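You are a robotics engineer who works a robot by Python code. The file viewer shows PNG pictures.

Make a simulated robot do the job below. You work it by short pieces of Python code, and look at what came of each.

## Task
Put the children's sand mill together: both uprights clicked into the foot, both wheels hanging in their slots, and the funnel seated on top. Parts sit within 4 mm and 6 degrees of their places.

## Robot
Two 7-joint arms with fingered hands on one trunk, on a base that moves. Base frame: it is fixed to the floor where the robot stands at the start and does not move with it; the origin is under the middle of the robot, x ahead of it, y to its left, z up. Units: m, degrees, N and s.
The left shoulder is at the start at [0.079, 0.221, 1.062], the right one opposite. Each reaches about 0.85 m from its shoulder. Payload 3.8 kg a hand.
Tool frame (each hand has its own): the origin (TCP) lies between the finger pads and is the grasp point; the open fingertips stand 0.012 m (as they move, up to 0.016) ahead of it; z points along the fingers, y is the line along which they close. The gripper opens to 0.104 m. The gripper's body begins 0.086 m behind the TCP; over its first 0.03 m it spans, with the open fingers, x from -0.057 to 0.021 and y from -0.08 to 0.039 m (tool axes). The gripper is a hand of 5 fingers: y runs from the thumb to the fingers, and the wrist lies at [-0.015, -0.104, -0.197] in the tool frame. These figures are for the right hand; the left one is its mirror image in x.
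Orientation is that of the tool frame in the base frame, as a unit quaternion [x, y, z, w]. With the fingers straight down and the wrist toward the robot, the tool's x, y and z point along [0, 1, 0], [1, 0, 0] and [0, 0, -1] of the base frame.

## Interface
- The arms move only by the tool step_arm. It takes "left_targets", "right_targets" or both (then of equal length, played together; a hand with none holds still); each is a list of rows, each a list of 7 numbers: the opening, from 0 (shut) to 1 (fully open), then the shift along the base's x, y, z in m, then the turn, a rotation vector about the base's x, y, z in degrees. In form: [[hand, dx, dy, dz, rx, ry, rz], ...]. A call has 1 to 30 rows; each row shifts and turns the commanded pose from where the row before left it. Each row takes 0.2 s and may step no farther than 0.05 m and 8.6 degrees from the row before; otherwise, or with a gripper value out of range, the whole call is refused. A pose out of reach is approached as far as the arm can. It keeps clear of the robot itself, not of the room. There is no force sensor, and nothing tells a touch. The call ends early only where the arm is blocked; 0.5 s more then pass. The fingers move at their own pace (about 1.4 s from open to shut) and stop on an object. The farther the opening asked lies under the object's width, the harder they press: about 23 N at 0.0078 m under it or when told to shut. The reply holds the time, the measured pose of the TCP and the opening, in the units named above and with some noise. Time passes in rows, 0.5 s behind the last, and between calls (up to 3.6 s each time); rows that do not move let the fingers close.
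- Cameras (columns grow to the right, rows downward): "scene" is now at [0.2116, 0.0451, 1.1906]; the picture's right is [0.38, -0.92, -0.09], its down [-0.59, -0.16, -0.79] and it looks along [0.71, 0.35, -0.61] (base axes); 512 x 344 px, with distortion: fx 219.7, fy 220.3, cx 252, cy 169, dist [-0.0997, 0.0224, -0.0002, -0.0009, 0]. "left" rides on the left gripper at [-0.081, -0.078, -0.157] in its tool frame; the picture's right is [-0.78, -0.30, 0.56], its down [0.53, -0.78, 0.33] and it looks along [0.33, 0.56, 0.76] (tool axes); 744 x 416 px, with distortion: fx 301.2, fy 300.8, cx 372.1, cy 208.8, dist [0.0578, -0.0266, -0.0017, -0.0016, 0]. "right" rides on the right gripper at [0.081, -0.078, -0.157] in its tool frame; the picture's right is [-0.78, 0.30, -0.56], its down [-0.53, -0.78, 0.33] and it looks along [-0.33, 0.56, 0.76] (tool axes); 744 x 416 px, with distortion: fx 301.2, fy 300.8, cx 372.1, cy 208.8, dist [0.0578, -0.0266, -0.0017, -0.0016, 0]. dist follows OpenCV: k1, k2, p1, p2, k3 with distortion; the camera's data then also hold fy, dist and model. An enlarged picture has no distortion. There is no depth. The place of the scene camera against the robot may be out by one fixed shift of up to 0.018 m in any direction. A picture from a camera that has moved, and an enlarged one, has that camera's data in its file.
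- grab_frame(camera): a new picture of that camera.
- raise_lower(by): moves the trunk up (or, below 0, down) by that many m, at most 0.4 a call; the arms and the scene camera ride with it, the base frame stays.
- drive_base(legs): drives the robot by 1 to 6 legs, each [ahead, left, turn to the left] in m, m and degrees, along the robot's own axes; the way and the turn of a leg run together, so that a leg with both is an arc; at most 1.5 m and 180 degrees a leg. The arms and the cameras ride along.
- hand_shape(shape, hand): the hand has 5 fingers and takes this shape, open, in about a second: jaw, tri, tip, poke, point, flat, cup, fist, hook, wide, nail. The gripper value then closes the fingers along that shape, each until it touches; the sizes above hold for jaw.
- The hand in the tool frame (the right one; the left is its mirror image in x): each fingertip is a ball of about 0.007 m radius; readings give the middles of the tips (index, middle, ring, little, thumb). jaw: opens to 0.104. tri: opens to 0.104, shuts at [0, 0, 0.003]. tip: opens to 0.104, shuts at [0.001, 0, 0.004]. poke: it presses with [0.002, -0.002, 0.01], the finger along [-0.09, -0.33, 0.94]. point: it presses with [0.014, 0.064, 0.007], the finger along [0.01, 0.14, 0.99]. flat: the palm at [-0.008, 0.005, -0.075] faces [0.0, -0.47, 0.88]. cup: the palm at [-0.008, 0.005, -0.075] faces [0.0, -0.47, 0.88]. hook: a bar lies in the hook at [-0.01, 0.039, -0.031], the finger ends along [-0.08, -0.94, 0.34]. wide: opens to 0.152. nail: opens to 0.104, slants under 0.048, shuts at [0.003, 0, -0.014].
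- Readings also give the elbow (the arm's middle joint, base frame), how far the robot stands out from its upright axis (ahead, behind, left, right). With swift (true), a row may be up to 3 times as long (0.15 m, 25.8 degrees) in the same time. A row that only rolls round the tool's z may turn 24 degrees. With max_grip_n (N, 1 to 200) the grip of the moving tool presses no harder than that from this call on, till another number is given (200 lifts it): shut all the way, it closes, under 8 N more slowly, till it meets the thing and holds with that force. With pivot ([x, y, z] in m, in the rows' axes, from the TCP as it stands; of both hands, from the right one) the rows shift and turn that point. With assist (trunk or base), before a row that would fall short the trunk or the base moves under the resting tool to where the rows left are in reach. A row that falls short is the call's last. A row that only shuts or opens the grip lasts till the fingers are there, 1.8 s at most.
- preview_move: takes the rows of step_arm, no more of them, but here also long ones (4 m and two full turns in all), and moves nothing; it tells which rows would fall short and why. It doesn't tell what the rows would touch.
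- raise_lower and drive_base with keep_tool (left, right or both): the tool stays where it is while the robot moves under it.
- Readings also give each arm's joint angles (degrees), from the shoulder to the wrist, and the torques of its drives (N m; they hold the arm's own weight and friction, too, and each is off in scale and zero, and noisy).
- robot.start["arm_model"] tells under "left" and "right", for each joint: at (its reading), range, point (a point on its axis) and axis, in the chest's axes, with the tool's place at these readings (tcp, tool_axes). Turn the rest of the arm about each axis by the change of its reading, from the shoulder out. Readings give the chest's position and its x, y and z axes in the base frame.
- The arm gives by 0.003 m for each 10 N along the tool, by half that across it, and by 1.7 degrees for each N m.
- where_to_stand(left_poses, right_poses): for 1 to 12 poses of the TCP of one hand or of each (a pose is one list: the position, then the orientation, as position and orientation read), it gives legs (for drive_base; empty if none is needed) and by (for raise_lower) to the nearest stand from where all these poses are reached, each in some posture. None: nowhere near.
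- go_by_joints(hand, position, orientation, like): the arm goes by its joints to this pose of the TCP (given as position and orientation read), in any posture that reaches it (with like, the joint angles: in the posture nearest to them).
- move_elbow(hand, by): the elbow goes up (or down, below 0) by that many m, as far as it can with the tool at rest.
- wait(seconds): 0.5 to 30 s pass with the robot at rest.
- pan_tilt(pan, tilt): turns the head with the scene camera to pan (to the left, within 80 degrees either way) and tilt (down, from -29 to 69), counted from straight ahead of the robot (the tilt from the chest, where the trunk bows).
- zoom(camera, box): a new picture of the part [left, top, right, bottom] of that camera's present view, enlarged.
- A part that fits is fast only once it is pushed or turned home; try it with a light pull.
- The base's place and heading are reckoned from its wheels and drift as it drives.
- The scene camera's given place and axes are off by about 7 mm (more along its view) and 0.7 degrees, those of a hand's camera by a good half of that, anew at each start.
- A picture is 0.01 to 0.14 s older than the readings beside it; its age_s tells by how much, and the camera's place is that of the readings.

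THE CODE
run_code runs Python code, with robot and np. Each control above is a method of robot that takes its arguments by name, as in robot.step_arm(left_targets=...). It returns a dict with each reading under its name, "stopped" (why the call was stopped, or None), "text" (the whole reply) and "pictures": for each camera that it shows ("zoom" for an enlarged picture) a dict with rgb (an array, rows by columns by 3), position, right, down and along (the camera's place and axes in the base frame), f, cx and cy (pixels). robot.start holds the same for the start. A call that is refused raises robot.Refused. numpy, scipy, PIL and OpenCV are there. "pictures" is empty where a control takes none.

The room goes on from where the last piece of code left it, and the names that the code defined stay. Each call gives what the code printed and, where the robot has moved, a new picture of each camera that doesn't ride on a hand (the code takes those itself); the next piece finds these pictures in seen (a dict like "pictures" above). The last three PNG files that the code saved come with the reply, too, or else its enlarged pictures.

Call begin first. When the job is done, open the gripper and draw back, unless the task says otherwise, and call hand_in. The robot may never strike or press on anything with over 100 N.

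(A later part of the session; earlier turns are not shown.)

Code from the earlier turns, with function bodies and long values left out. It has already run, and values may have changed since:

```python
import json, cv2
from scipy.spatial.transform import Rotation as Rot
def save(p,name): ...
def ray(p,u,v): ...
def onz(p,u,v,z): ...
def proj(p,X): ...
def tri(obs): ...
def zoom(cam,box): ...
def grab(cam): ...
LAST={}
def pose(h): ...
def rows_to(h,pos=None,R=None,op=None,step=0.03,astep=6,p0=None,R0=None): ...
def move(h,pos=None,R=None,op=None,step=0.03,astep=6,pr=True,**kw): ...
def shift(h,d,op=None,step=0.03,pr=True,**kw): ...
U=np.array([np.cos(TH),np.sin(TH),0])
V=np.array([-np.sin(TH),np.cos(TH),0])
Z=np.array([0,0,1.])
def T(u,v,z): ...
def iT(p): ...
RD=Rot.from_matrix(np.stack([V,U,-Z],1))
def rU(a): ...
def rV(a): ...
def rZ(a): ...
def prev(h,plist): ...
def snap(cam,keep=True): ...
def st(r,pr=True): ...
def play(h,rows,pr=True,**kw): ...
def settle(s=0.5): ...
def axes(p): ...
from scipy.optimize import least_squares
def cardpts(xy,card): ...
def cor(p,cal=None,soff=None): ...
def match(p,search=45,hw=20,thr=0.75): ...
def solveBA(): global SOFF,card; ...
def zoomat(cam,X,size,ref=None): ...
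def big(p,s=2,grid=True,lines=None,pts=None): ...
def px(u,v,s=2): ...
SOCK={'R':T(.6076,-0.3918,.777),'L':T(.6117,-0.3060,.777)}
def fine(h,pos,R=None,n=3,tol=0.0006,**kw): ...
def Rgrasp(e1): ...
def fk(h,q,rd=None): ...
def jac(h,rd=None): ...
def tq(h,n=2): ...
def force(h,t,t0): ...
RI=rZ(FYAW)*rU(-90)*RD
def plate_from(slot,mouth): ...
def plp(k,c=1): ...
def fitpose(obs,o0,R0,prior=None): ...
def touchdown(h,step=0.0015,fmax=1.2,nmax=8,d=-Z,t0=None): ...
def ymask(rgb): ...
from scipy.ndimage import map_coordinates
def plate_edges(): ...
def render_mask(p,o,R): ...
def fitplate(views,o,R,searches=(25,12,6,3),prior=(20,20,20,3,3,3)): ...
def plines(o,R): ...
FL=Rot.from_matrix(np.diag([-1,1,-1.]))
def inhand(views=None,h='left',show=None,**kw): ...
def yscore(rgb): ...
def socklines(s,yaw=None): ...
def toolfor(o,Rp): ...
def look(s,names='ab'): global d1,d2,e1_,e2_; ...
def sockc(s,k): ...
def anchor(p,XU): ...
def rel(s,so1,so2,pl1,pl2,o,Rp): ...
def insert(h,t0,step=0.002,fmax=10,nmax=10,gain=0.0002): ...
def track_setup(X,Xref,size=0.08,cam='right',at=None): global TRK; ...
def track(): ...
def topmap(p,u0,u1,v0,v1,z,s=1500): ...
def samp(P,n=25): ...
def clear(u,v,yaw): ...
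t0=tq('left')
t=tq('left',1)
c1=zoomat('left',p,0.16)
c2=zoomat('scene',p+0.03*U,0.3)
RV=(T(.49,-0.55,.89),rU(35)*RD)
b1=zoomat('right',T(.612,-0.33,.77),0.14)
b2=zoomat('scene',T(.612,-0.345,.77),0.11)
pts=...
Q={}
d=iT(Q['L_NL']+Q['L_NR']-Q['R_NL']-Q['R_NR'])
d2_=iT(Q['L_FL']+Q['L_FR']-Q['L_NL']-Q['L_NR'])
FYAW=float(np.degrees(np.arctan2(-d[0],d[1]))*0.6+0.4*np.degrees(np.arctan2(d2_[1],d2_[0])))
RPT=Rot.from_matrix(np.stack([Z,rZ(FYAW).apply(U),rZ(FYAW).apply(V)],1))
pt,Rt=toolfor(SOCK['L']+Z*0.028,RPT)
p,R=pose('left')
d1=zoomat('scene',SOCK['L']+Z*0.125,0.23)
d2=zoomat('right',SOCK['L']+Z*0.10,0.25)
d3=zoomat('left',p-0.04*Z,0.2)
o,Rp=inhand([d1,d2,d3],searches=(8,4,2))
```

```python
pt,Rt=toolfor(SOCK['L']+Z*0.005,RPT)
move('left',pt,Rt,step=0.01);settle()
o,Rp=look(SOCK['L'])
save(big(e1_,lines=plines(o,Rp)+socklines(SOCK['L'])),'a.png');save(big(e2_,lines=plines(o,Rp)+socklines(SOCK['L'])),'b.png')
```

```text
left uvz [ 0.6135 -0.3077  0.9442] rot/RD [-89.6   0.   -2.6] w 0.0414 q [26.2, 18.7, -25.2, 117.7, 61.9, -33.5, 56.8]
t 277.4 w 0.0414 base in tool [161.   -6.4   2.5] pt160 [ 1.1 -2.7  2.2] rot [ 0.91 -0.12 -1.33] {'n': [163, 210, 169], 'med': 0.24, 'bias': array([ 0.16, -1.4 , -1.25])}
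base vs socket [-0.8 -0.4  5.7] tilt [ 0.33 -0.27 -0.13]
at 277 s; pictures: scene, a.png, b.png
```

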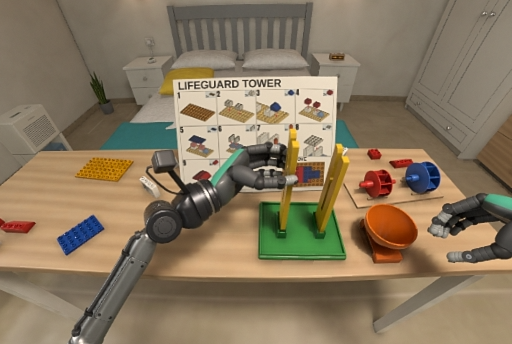

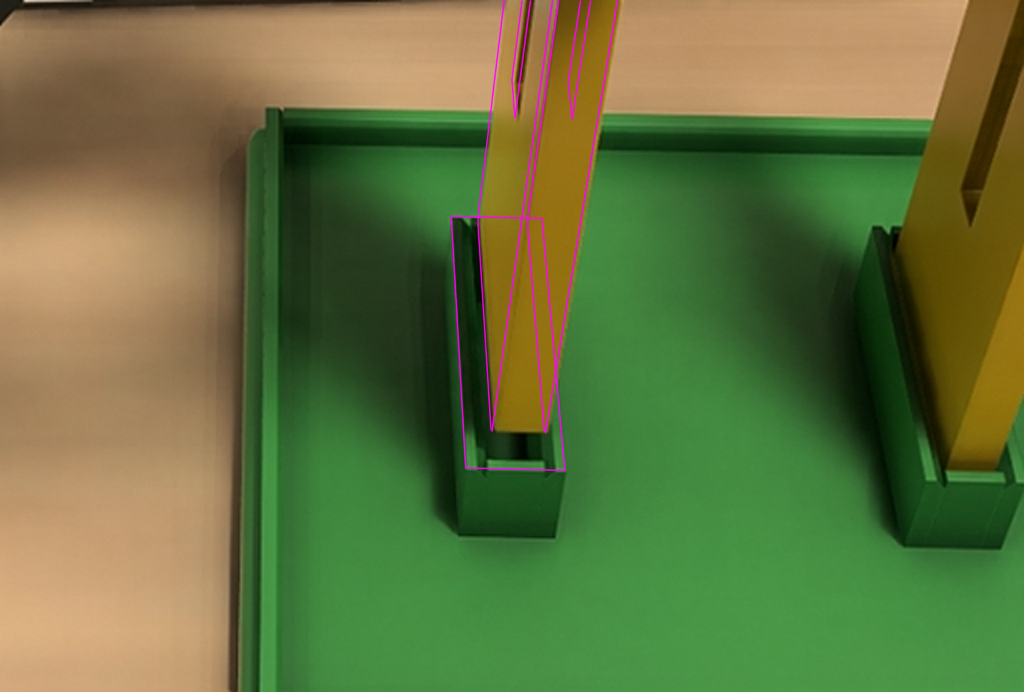

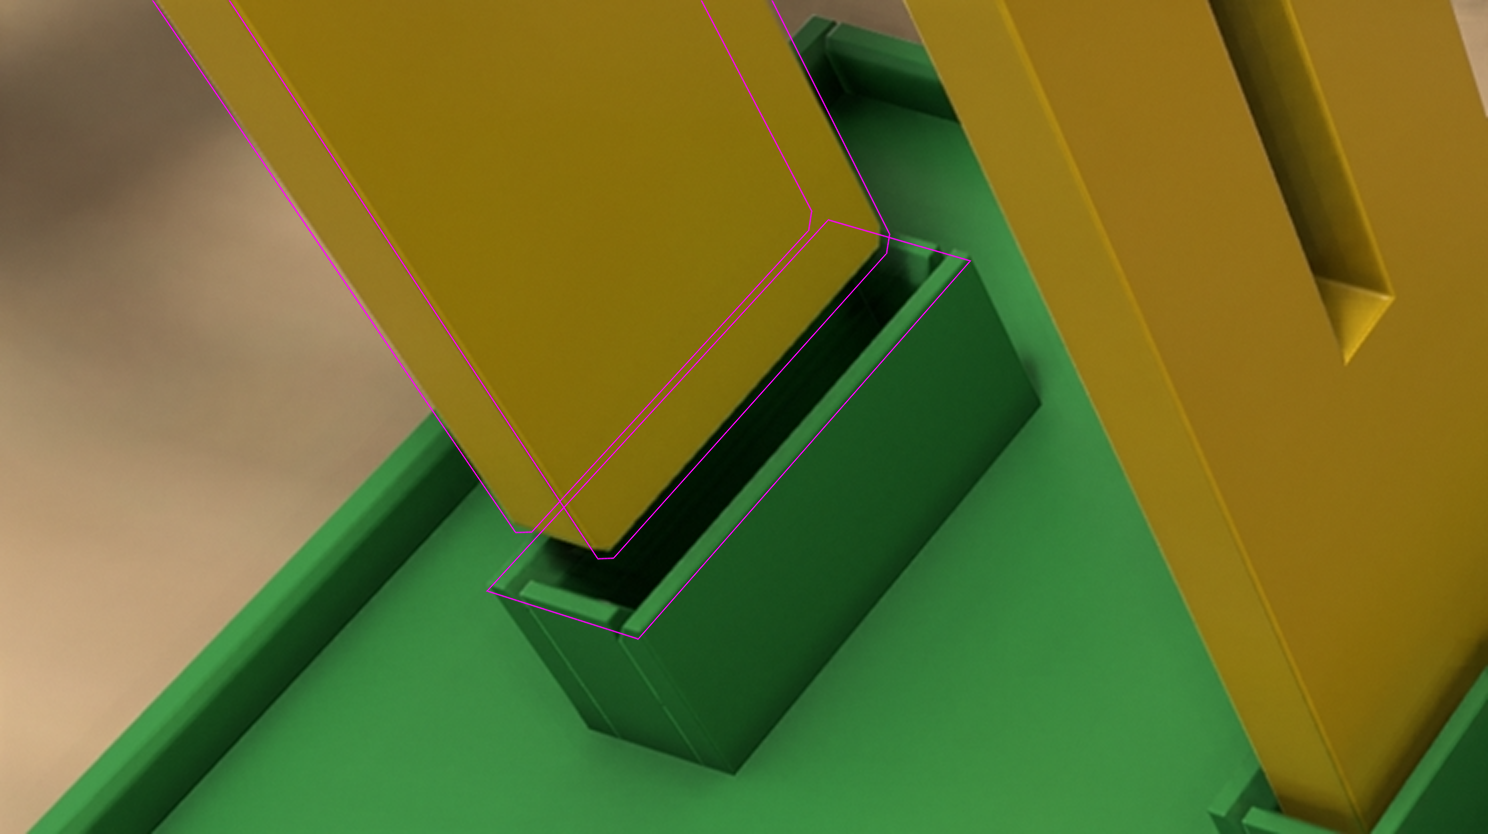

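```python
shift('left',T(0.0007,0.0004,-0.002),pr=False);t0=tq('left',3)
insert('left',t0,step=0.0023,fmax=6,nmax=15)
o,Rp=look(SOCK['L'])
```

```text
[ 0.6153 -0.3072  0.9402] [ 0.4 -0.6  0.1] 0.0415
    [ 0.6143 -0.3068  0.9386] [-0.1 -0.2  0. ] 0.0415
    [ 0.6153 -0.307   0.9372] [ 0.2 -0.3  0.2] 0.0415
    [ 0.6142 -0.3077  0.9339] [ 0.4 -0.3  0. ] 0.0415
    [ 0.6153 -0.3068  0.9326] [0.3 0.1 0. ] 0.0415
    [ 0.6163 -0.3073  0.9302] [ 0.8 -0.9 -0. ] 0.0415
    [ 0.6145 -0.3077  0.9272] [0.2 0.  0. ] 0.0415
    [ 0.6165 -0.3067  0.9246] [-0.   0.2 -0. ] 0.0407
    [ 0.6161 -0.3057  0.9231] [ 0.5 -0.4 -0. ] 0.0407
    [ 0.615  -0.3067  0.9219] [ 1.4 -1.3  0.1] 0.0407
    [ 0.6169 -0.3075  0.9184] [ 1.3 -1.3  0.1] 0.0407
    [ 0.6162 -0.3089  0.917 ] [ 1.  -0.8  0. ] 0.0407
    [ 0.6168 -0.3083  0.9153] [ 1.7 -1.6  0. ] 0.0407
    [ 0.6151 -0.3071  0.9135] [ 1.5 -1.   3.4] 0.0407
    [ 0.6151 -0.3071  0.9131] [ 1.9 -0.6  6.7] 0.0407
t 295.7 w 0.0407 base in tool [158.9  -8.8   0.2] pt160 [-1.  -3.   0.5] rot [-0.13  0.09 -2.08] {'n': [99, 262, 122], 'med': 0.23, 'bias': array([ 2.05, -1.26, -0.94])}
base vs socket [ -0.3   2.  -24.2] tilt [0.32 0.01 0.88]
at 296 s; pictures: scene, a.png, b.png
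```

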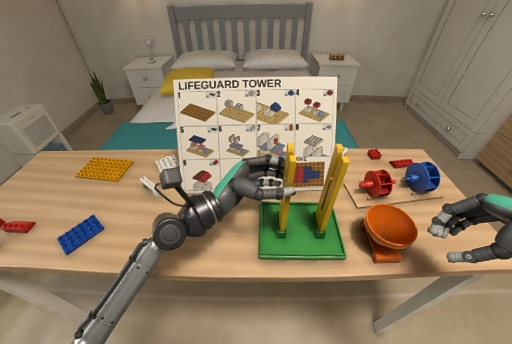

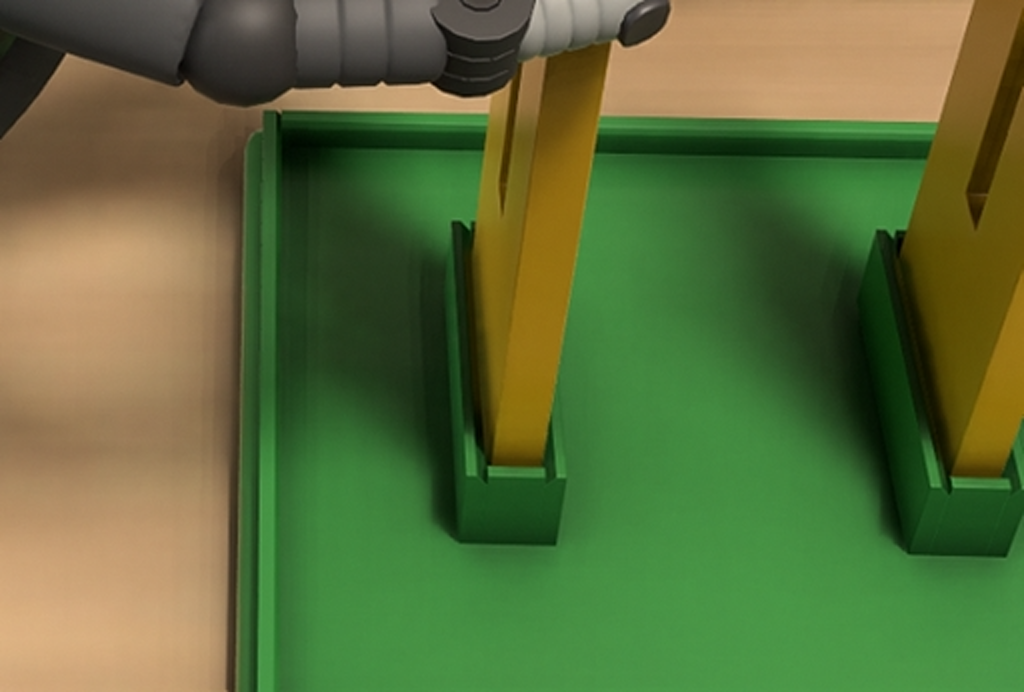

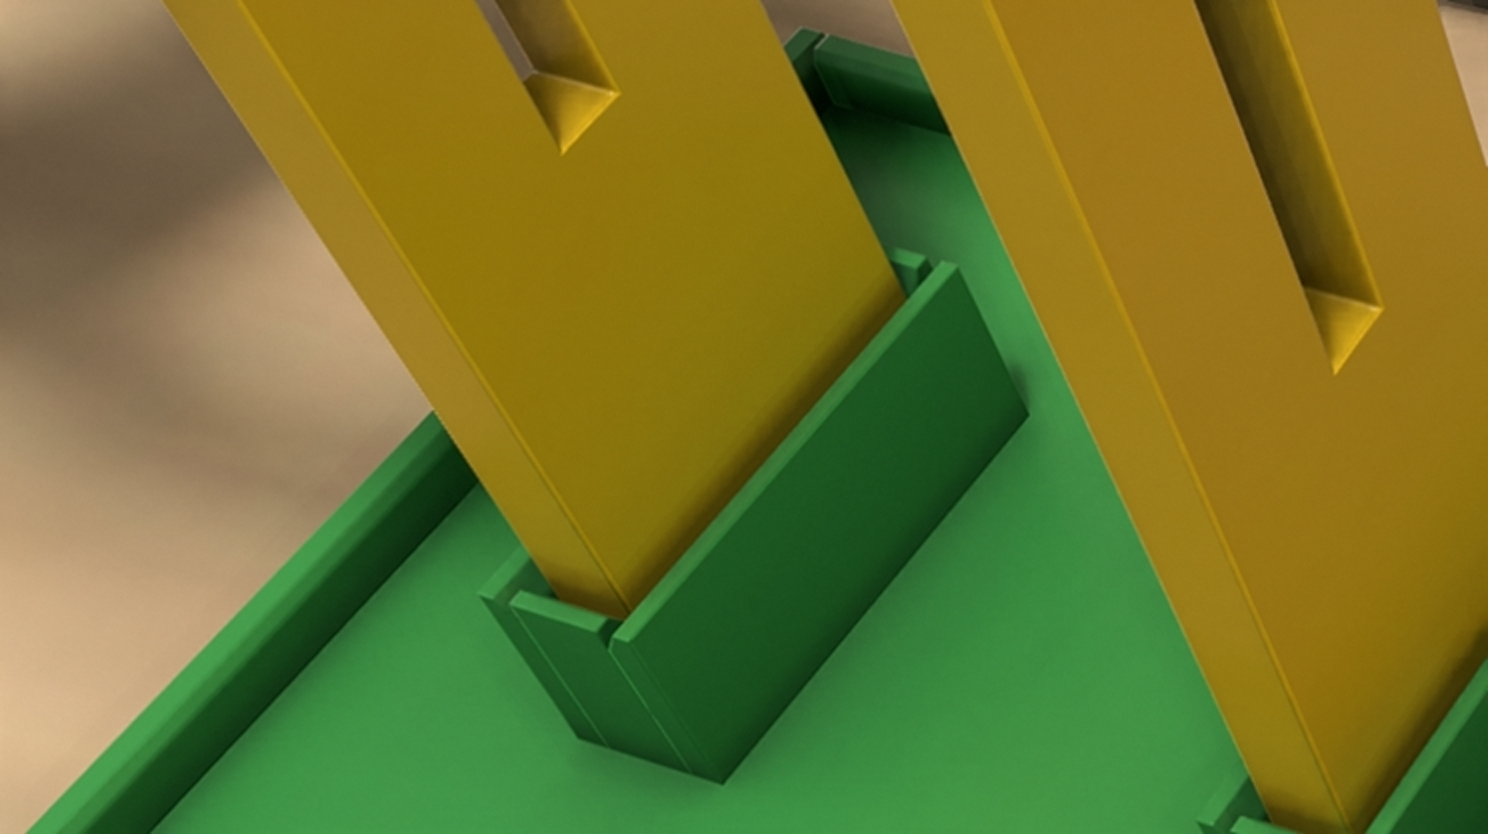

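```python
track_setup(o+Rp.apply([0.068,0,-0.003]),sockc(SOCK['L'],'NR'),size=0.09)
F=force('left',LAST['left_joint torques'],t0)
for i in range(7):
    shift('left',T(0,0,-0.0015),pr=False,max_grip_n=25);t=tq('left',1);F=force('left',t,t0)
    print(iT(pose('left')[0]),F.round(1),LAST['left_gripper_width'],track())
    if F[2]>16: break
print('pull')
for i in range(14):
    lat=np.clip(F[:2]*0.0001,-0.0003,0.0003)
    shift('left',T(lat[0],lat[1],0.002 if F[2]>4 else 0.001),pr=False);t=tq('left',1);F=force('left',t,t0)
    s_=track();print(iT(pose('left')[0]),F.round(1),LAST['left_gripper_width'],s_)
    if F[2]<-3 or float(s_.split()[1])>2 or pose('left')[0][2]>0.9185: break
o,Rp=look(SOCK['L'])
```

```text
[ 0.6168 -0.3078  0.9129] [1.4 0.3 8.7] 0.0404 dz 0.01 side -0.01 ref px [0.4 0.2]
[ 0.6169 -0.3072  0.9126] [ 0.9 -0.4 10.3] 0.0404 dz 0.13 side 0.21 ref px [ 2.1 -0. ]
[ 0.6168 -0.3072  0.9124] [ 1.9 -0.3 11.9] 0.0404 dz 0.18 side 0.26 ref px [1.4 0.3]
[ 0.6162 -0.3052  0.9119] [ 0.5  0.2 13.5] 0.0401 dz 0.13 side 0.19 ref px [2.4 0. ]
[ 0.616  -0.3051  0.9116] [ 2.7 -1.  15.6] 0.0401 dz 0.12 side 0.27 ref px [2.2 0.1]
[ 0.6152 -0.3066  0.9104] [ 3.7 -1.  17.3] 0.0397 dz 0.03 side 0.26 ref px [ 3.7 -0. ]
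pull
[ 0.6151 -0.3067  0.9107] [ 2.4  1.  14.3] 0.0397 dz 0.07 side 0.22 ref px [3.1 1. ]
[ 0.6167 -0.3058  0.9112] [-0.5  1.8 11.9] 0.04 dz 0.07 side 0.20 ref px [3.1 1. ]
[ 0.6166 -0.3057  0.9116] [0.6 0.5 9.7] 0.0398 dz 0.11 side 0.32 ref px [1.7 0.9]
[ 0.6163 -0.3065  0.9132] [0.2 1.2 6.7] 0.0398 dz 0.17 side 0.37 ref px [1.  1.3]
[ 0.6161 -0.3057  0.9133] [ 1.  -0.1  4.8] 0.0395 dz 0.20 side 0.23 ref px [0.2 1.7]
[ 0.6161 -0.3058  0.9138] [-0.   1.8  2.2] 0.0395 dz 0.21 side 0.25 ref px [-0.   1.6]
[ 0.6159 -0.3059  0.913 ] [-0.6  2.4 -0.5] 0.0395 dz 0.22 side 0.30 ref px [0.1 1.2]
[ 0.6161 -0.3057  0.9133] [-0.3  0.8 -1.4] 0.0395 dz 0.28 side 0.35 ref px [0.1 0.2]
[ 0.6177 -0.3082  0.9143] [ 0.3 -1.9 -3.9] 0.039 dz 0.26 side 0.13 ref px [-0.1 -2.2]
t 310.0 w 0.039 base in tool [160.1  -8.8   2.5] pt160 [ 0.2 -4.2  1.7] rot [ 0.06 -0.3  -1.67] {'n': [148, 261, 192], 'med': 0.25, 'bias': array([-0.68, -1.31, -1.19])}
base vs socket [  1.   -0.9 -24.2] tilt [0.08 0.04 0.55]
at 310 s; pictures: scene, a.png, b.png
```

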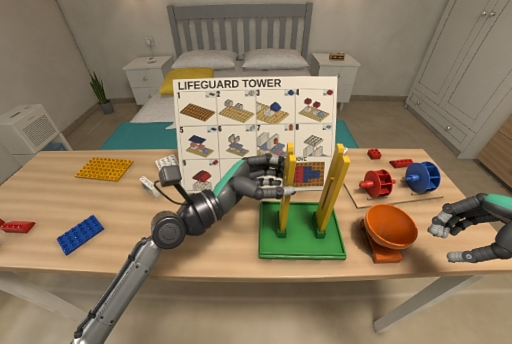

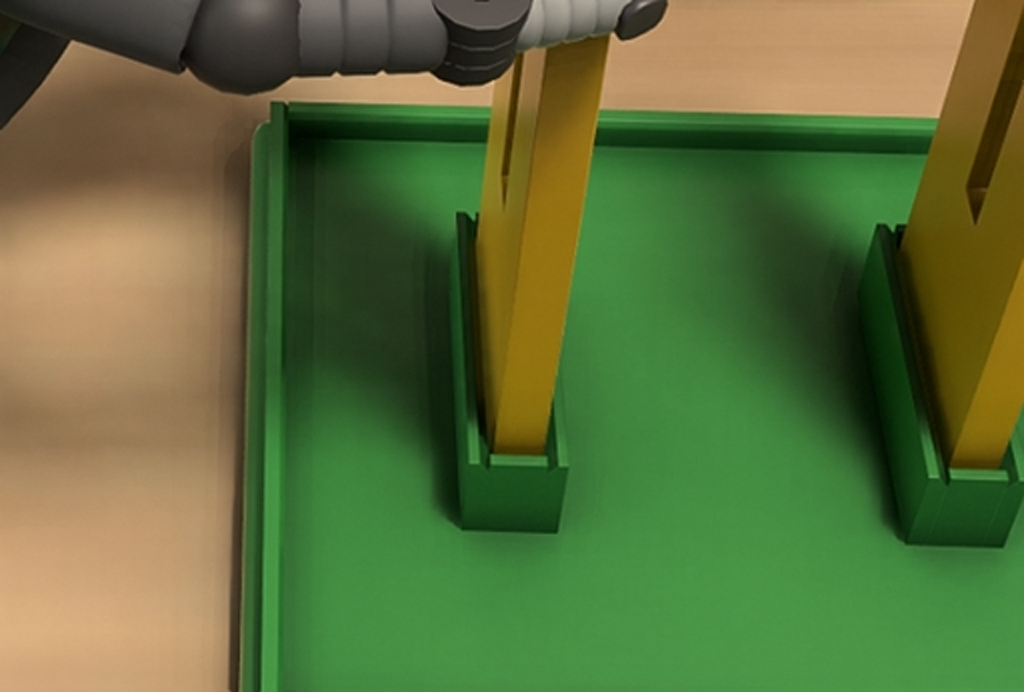

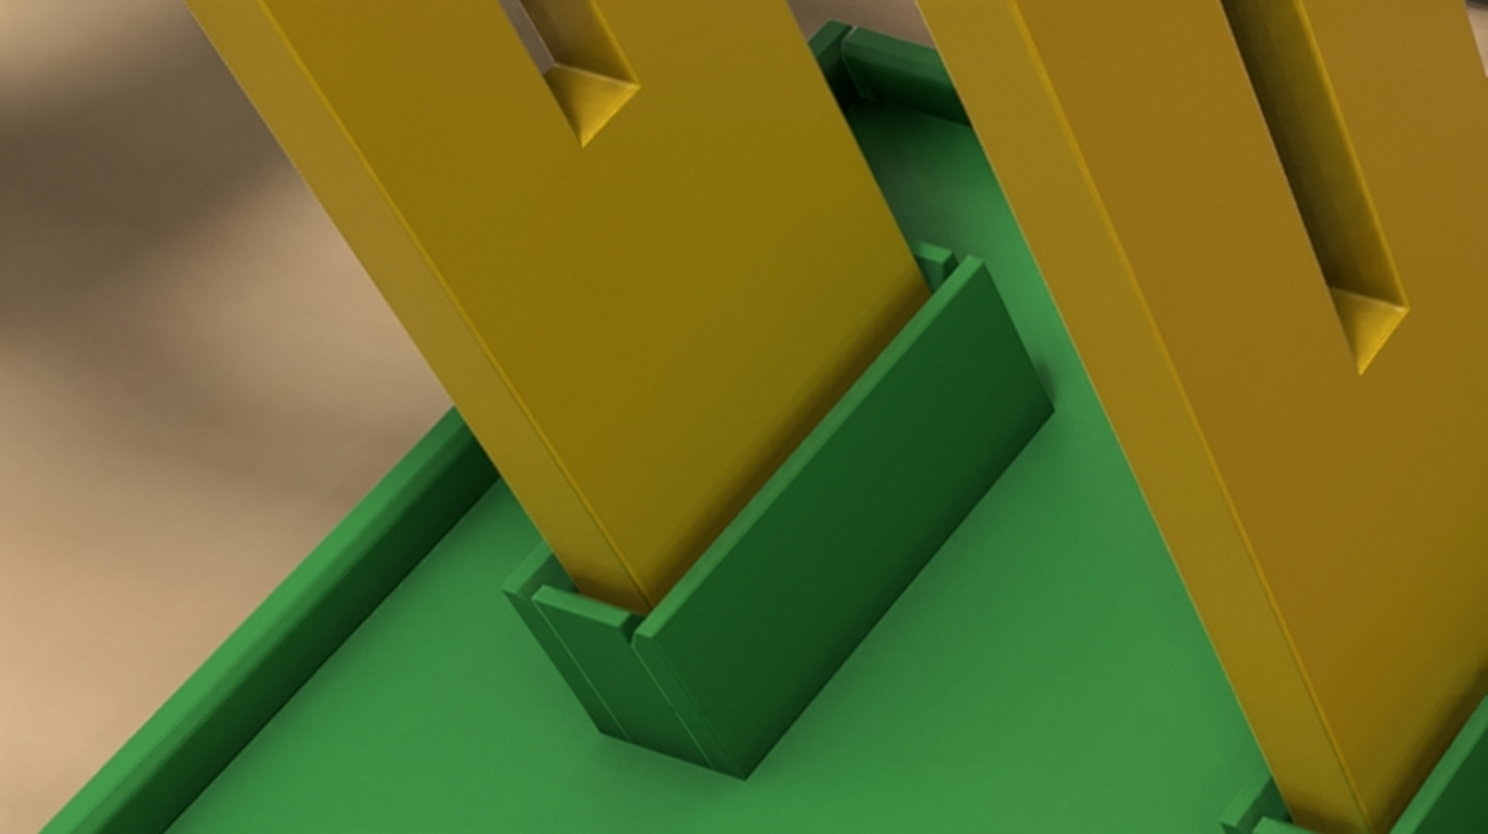

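```python
shift('left',[0,0,-0.002],pr=False);t=tq('left',1);print(force('left',t,t0).round(1))
shift('left',[0,0,0],op=0.75,pr=False)
shift('left',V*0.08,step=0.015,pr=False)
move('left',T(.58,-0.10,.96),rU(-50)*RD,op=1.0)
WP=[(T(.55,-0.60,.96),rU(15)*RD),(T(.80,-0.72,.93),RD)]
prev('right',WP)
for p,R in WP: move('right',p,R)
settle()
st(robot.pan_tilt(pan=-25,tilt=25),False);settle()
w1=zoomat('right',T(.76,-0.63,.78),0.17);w2=zoomat('scene',T(.76,-0.63,.78),0.17)
save(big(w1),'a.png');save(big(w2),'b.png')
```

```text
[ 0.4 -0.8 -1.7]
  left uvz [ 0.5777 -0.1028  0.9607] rot/RD [-50.4   0.   -0.2] w 0.0963 q [24.8, 63.1, 0.2, 132.1, 81.0, -56.7, 59.1]
  !! pos err [-0.0001 -0.0037  0.0007]
every row is in reach
  right uvz [ 0.5499 -0.6004  0.961 ] rot/RD [15.2  0.1 -0.2] w 0.0322 q [112.7, 102.4, -81.7, 123.6, 95.9, -65.4, 27.3]
  right uvz [ 0.8017 -0.7182  0.9307] rot/RD [-0.1  0.1  0.3] w 0.0322 q [108.2, 52.6, -83.5, 49.1, 88.3, -62.3, -4.8]
at 326 s; pictures: scene, a.png, b.png
```

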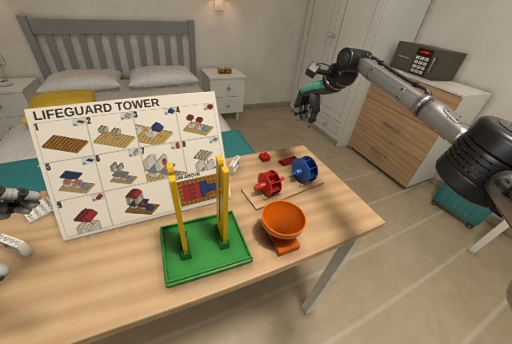

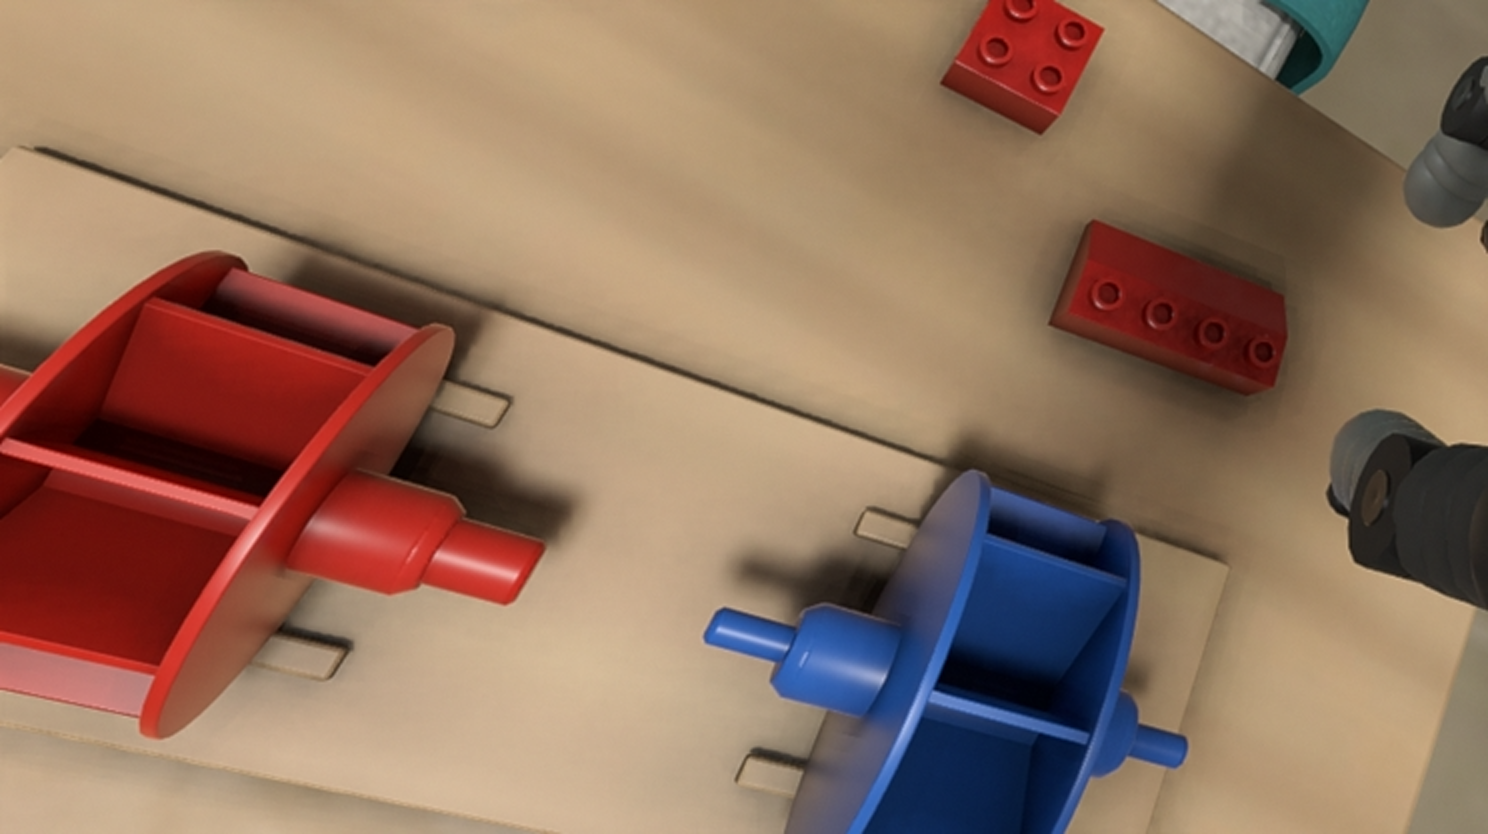

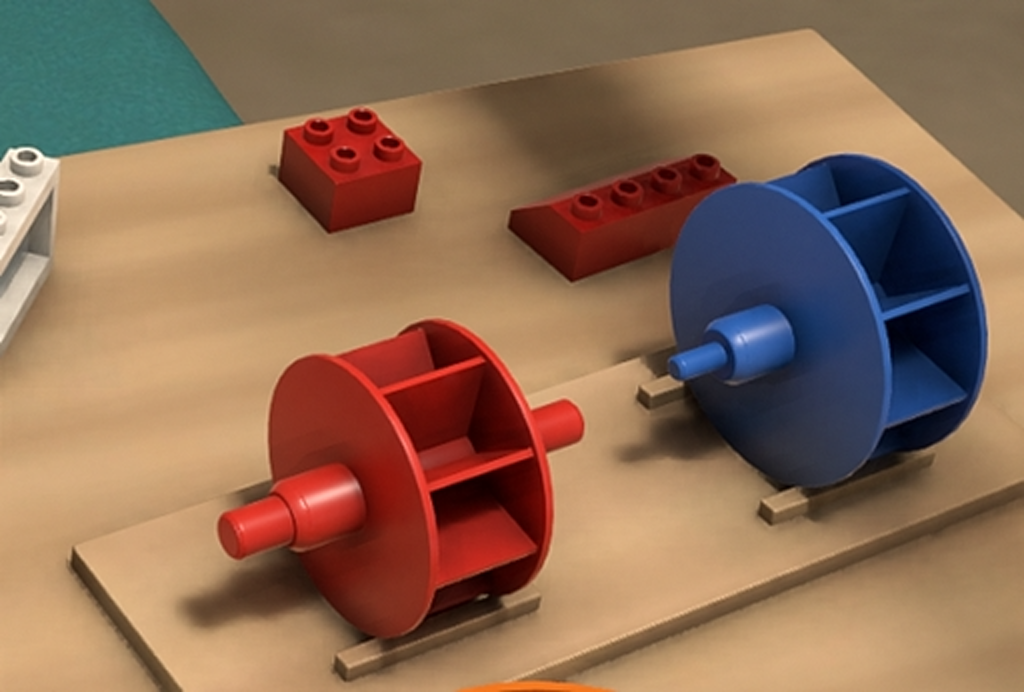

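```python
move('right',T(.76,-0.80,.93),rU(20)*RD);settle()
w3=zoomat('right',T(.74,-0.64,.78),0.2)
move('right',T(.72,-0.66,.96),rZ(-10)*RD);settle()
w4=zoomat('right',T(.74,-0.61,.78),0.2)
w2=zoomat('scene',T(.75,-0.63,.78),0.17)
def bscore(rgb):
    f=rgb.astype(np.float32)+1
    return np.clip(((f[...,2]-f[...,0])/(f[...,2]+6)+0.05)/0.5,0,1)*((f[...,2]>f[...,1]*1.15)|(f[...,2]<f[...,0]*1.3))
def rscore(rgb):
    f=rgb.astype(np.float32)+1
    return np.clip(((f[...,0]-f[...,1])/(f[...,0]+4)-0.28)/0.35,0,1)*((f[...,1]-f[...,2])/f[...,0]<0.2)
def frame(a):
    a=a/np.linalg.norm(a);b=np.cross(a,Z if abs(a[2])<0.9 else U);b/=np.linalg.norm(b);return a,b,np.cross(a,b)
def wheel_cyls(D):
    R,hw,rh,hl,rp,pl=D
    return [(R,-hw,-hw+.0025),(R,hw-.0025,hw),(rh,-hl,hl),(rp,-pl,pl)]
ANG=np.linspace(0,2*np.pi,72,endpoint=False)
def circ(c,a,r,s,ang=ANG):
    a,b,d=frame(a);return c+a*s+r*(np.cos(ang)[:,None]*b+np.sin(ang)[:,None]*d)
def wheel_pts(p,c,a,D):
    a,b,d=frame(a);out=[];nor=[]
    for n,(r,s0,s1) in enumerate(wheel_cyls(D)):
        for s in(s0,s1):
            ang=ANG if n<2 else ANG[::4];rr=r if n<2 else r-0.0004
            out.append(circ(c,a,rr,s,ang));nor.append(circ(c,a,rr,s,ang+0.02))
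        if n>=2:
            e=p['position']-c;e=e-a*(e@a);L=np.linalg.norm(e);ph=np.arctan2(e@d,e@b);da=np.arccos(r/L)
            for sg in(1,-1):
                ss=np.linspace(s0,s1,50)[:,None];X=c+a*ss+r*(np.cos(ph+sg*da)*b+np.sin(ph+sg*da)*d);out.append(X);nor.append(X+a*0.001)
    return np.vstack(out),np.vstack(nor)
def wheel_mask(p,c,a,D):
    m=np.zeros(p['rgb'].shape[:2],np.uint8)
    for r,s0,s1 in wheel_cyls(D)+[(D[0]*0.92,-D[1],D[1])]:
        uv=proj(p,np.vstack([circ(c,a,r,s0),circ(c,a,r,s1)]));cv2.fillConvexPoly(m,cv2.convexHull(np.round(uv*16).astype(np.int32)),1,8,4)
    return m
def fitwheel(views,c,a,D,score,fitD=False,searches=(25,12,6,3),pa=3):
    Ys=[score(p['rgb']) for p in views];c=np.array(c,float);a=a/np.linalg.norm(a);D=np.array(D,float)
    for S in searches:
        obs=[]
        for p,Y in zip(views,Ys):
            m=wheel_mask(p,c,a,D);Hh,Ww=m.shape;X,X2=wheel_pts(p,c,a,D);uv=proj(p,X);t=proj(p,X2)-uv;t/=np.linalg.norm(t,axis=1)[:,None]+1e-12;I=[];NS=[];TS=[]
            for i,(q,d) in enumerate(zip(uv,t)):
                if not(4<q[0]<Ww-5 and 4<q[1]<Hh-5): continue
                nn=np.array([-d[1],d[0]]);q1=np.round(q+1.8*nn).astype(int);q2=np.round(q-1.8*nn).astype(int);m1,m2=m[q1[1],q1[0]],m[q2[1],q2[0]]
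                if m1==m2: continue
                no=nn if m2 else -nn
                s=np.arange(-S,S+0.1,0.5);v=map_coordinates(Y,[q[1]+s*no[1],q[0]+s*no[0]],order=1,mode='nearest')
                cc=np.nonzero((v[:-1]>=0.5)&(v[1:]<0.5))[0]
                if len(cc)==0: continue
                j=cc[np.argmin(np.abs(s[cc]))];I.append(i);NS.append(no);TS.append(q+(s[j]+0.5*(v[j]-0.5)/(v[j]-v[j+1]))*no)
            if I: obs.append((p,I,np.array(NS),np.array(TS)))
        _,b,d=frame(a)
        def un(x):
            aa=a+x[3]*b+x[4]*d;return c+x[:3],aa/np.linalg.norm(aa),D+(x[5:11] if fitD else 0)
        def res(x):
            cc,aa,DD=un(x)
            return np.concatenate([((proj(p,wheel_pts(p,cc,aa,DD)[0][I])-Tt)*N).sum(1) for p,I,N,Tt in obs]+[x[:3]*20,x[3:5]*pa,x[5:]*100])
        s=least_squares(res,np.zeros(11 if fitD else 5),loss='cauchy',f_scale=max(0.6,S/8),x_scale=0.002,max_nfev=20)
        c,a,D=un(s.x)
    return c,a,D,dict(n=[len(x[1]) for x in obs],med=round(float(np.median(np.abs(s.fun))),2))
def wbig(p,ws,s=2,lines=None):
    im=big(p,s,lines=lines)
    for c,a,D in ws:
        for q in proj(p,wheel_pts(p,c,a,D)[0]):
            if abs(q).max()<3000: cv2.circle(im,(int((q[0]+.5)*s),int((q[1]+.5)*s)),1,(0,255,255),-1)
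    return im
Xb,e=tri([(w1,*px(712,629)),(w2,*px(676,368))]);print(iT(Xb),e)
Xr,e=tri([(w1,*px(530,573)),(w2,*px(575,420))]);print(iT(Xr),e)
save(big(w3),'a.png');save(big(w4),'b.png');save(big(w2),'c.png')
```

```text
right uvz [ 0.7668 -0.7839  0.9299] rot/RD [15.9 -0.3  0.6] w 0.0322 q [109.1, 41.8, -72.6, 7.2, 103.3, -73.8, -33.5]
  !! ['right hand out of reach, approached as far as the arm can: row 4 (row 4: the arm is stretched; short by 0.019 m and 4.0 degrees)'] None
  !! pos err [-0.0045  0.0169 -0.0001]
  !! rot err [-3.0511 -2.7884  0.5052]
  right uvz [ 0.7218 -0.6606  0.96  ] rot/RD [ -0.1  -0.1 -10.4] w 0.0323 q [109.4, 69.5, -81.3, 88.0, 73.5, -71.2, 29.9]
[ 0.7269 -0.665   0.7817] [0.0035, 0.0035]
[ 0.7238 -0.6317  0.7758] [0.0043, 0.0043]
at 336 s; pictures: scene, a.png, b.png, c.png
```

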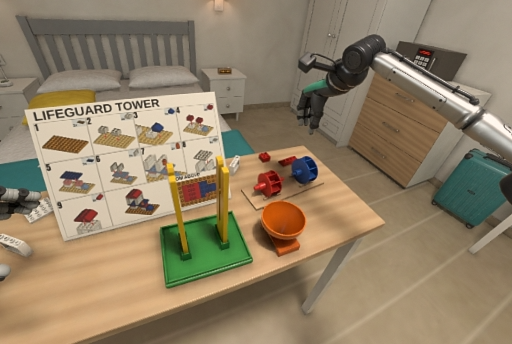

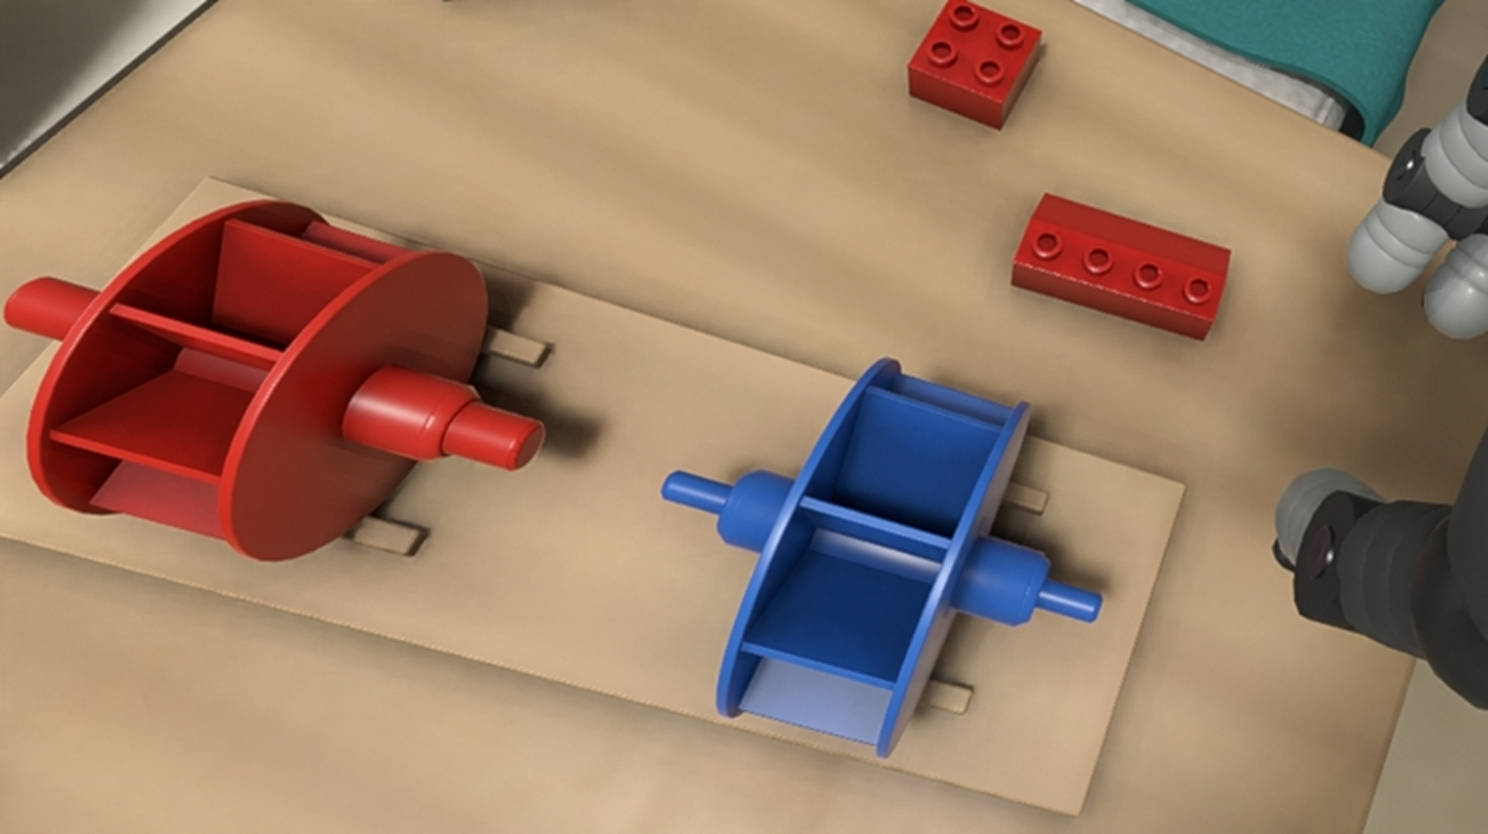

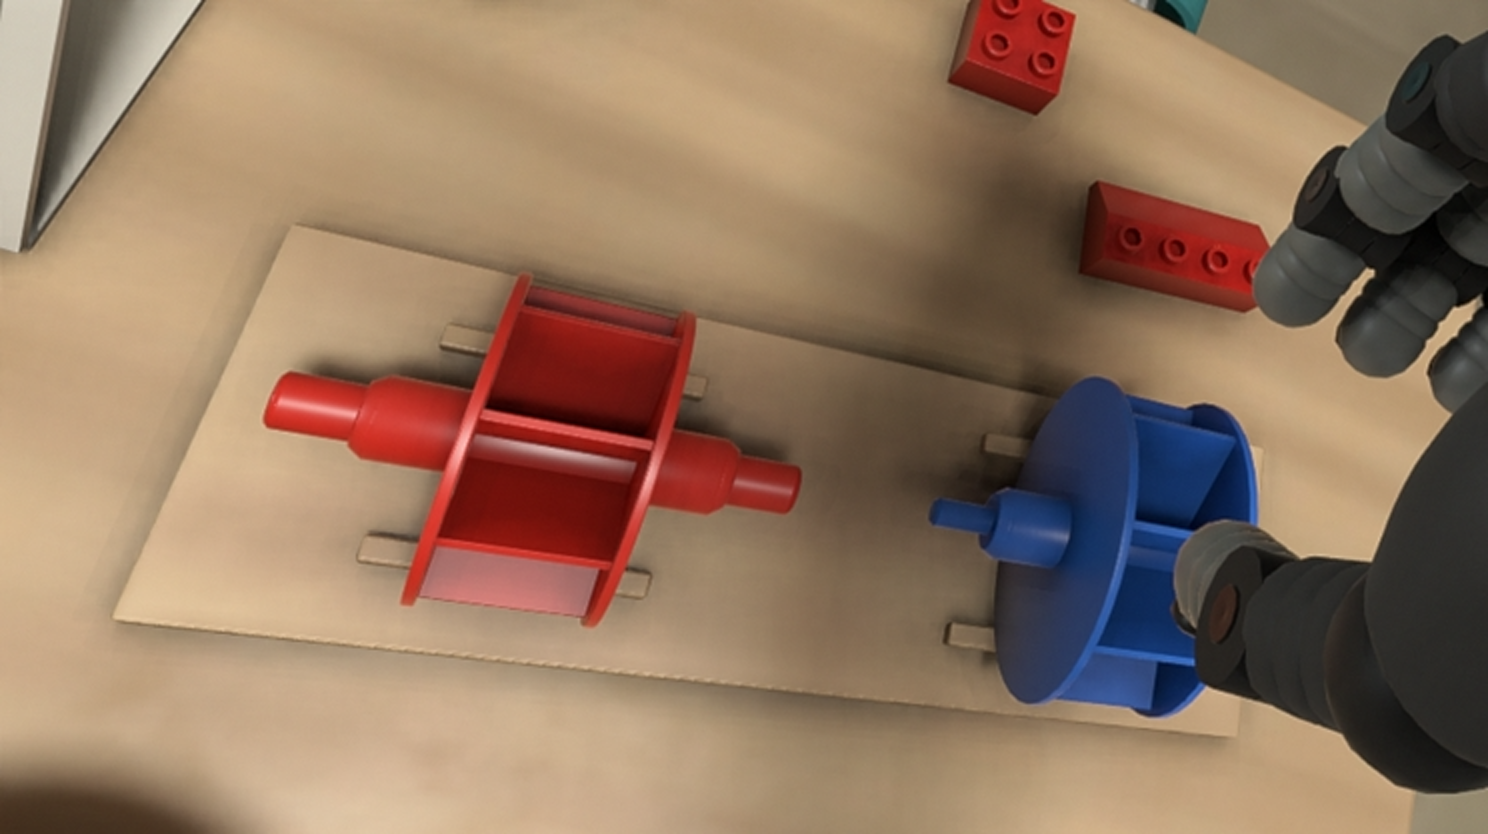

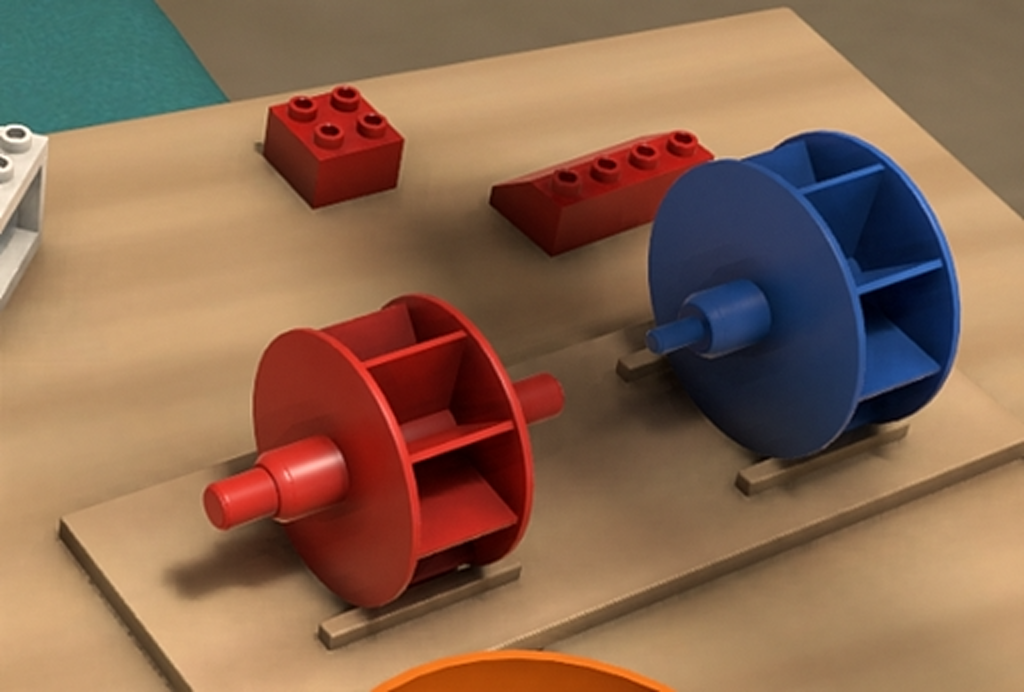

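```python
bl,e=tri([(w3,*px(668,487)),(w4,*px(934,513)),(w2,*px(655,341))]);print(iT(bl),e)
rl,e=tri([(w4,*px(274,400)),(w2,*px(215,506))]);rr,e2=tri([(w3,*px(528,444)),(w4,*px(797,490))]);print(iT(rl),iT(rr),e,e2)
ax=(rl-rr);ax[2]=0;L=np.linalg.norm(ax);ax/=L
br=onz(w3,*px(1100,607),bl[2]);print(iT(br),L,np.linalg.norm(bl-br))
RED=fitwheel([w1,w2,w3,w4],(rl+rr)/2,ax,[0.036,0.02,0.009,0.037,0.006,L/2],rscore,True,searches=(16,8,4,3))
BLU=fitwheel([w1,w2,w3,w4],(bl+br)/2,bl-br,[0.044,0.02,0.009,0.037,0.0035,L/2],bscore,True,searches=(16,8,4,3))
for n,W in(('red',RED),('blue',BLU)): print(n,iT(W[0]),iT(W[1]),(W[2]*1000).round(1),W[3])
save(wbig(w3,[RED[:3],BLU[:3]]),'a.png');save(wbig(w2,[RED[:3],BLU[:3]]),'b.png')
```

```text
[ 0.7289 -0.6616  0.7901] [0.0007, 0.0011, 0.0005]
[ 0.7159 -0.5266  0.7824] [ 0.726  -0.6293  0.7883] [0.0002, 0.0002] [0.0004, 0.0004]
[ 0.7406 -0.7637  0.7901] 0.10319262701798833 0.10273128090652317
red [ 0.7206 -0.5774  0.7828] [-0.1125  0.9936  0.0137] [35.7 18.2  8.6 35.1  5.8 51.6] {'n': [93, 146, 118, 161], 'med': 0.75}
blue [ 0.7348 -0.7125  0.789 ] [-0.1024  0.9947 -0.01  ] [41.5 18.6  8.6 35.9  3.4 51.5] {'n': [111, 114, 149, 87], 'med': 0.7}
at 336 s; pictures: a.png, b.png
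```

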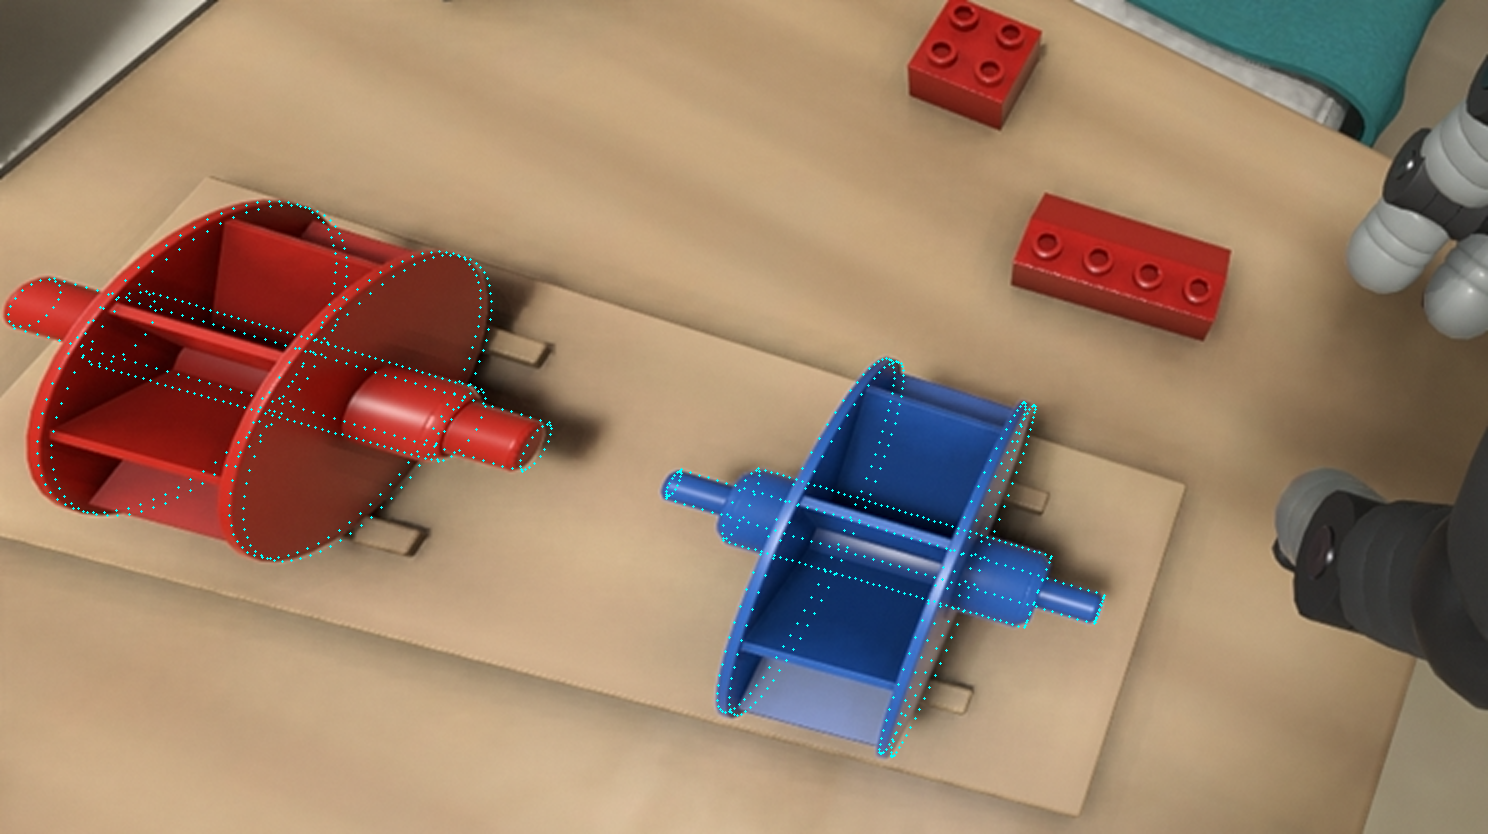

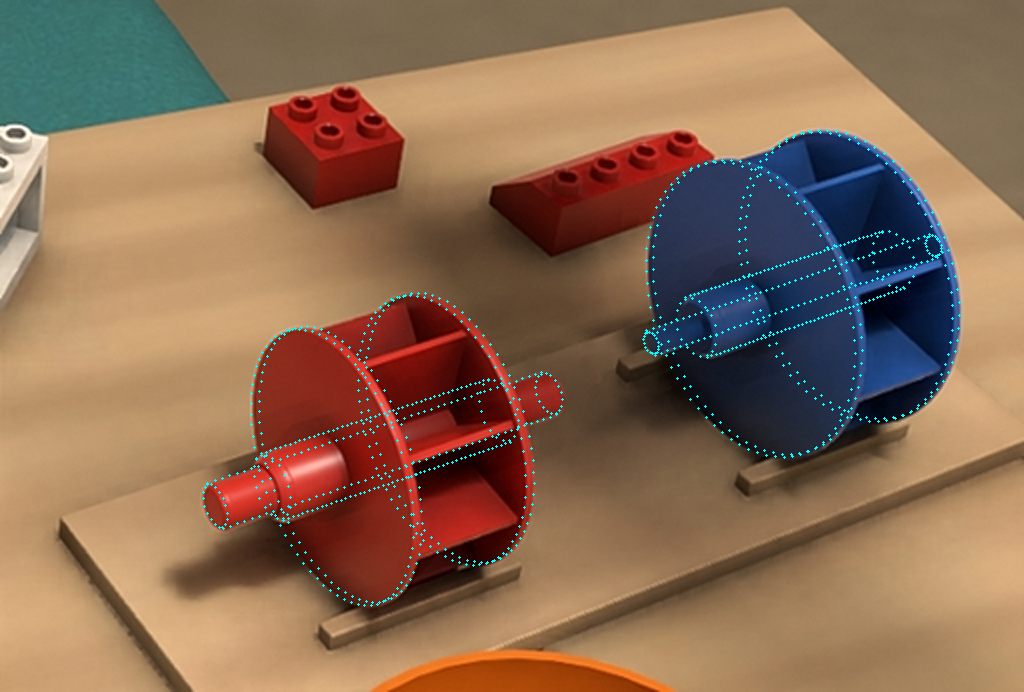

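```python
def Rw(pitch,yaw): return rZ(yaw)*rV(-(90-pitch))*rZ(-90)*RD
AXB=np.array([0.010,0,0.0305])
def wtool(c,R,ax): return np.array(c)-R.apply(ax),R
MID=(SOCK['L']+SOCK['R'])/2;print(iT(MID),FYAW)
yb=np.degrees(np.arctan2(-iT(BLU[1])[0],iT(BLU[1])[1]));print(yb)
def at(p,z): q=np.array(p,float);q[2]=z;return q
for pp,pi in((60,30),(50,30),(60,20)):
    Rp_=Rw(pp,yb);Ri=Rw(pi,FYAW)
    pl=[wtool(BLU[0]+Z*0.12,Rp_,AXB),wtool(BLU[0],Rp_,AXB),wtool(BLU[0]+Z*0.12,Rp_,AXB),wtool(T(.66,-0.55,1.03),Rw(40,0),AXB),wtool(at(MID,1.04),Ri,AXB),wtool(at(MID,0.825),Ri,AXB),wtool(at(MID,0.825)-0.06*U,Ri,AXB)]
    prev('right',pl)
```

```text
[ 0.6105 -0.3515  0.7782] -2.3817649145046453
5.875061997366819
right hand would fall short: row 5 (row 5: the arm would meet the robot's body; short by 0.021 m and 1.0 degrees; another posture of the arm reaches the last pose; with assist the robot looks for a place from which the rows are in reach)
right hand would fall short: row 5 (row 5: the arm would meet the robot's body; short by 0.021 m and 1.0 degrees; another posture of the arm reaches the last pose; with assist the robot looks for a place from which the rows are in reach)
every row is in reach
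at 339 s; pictures: scene
```

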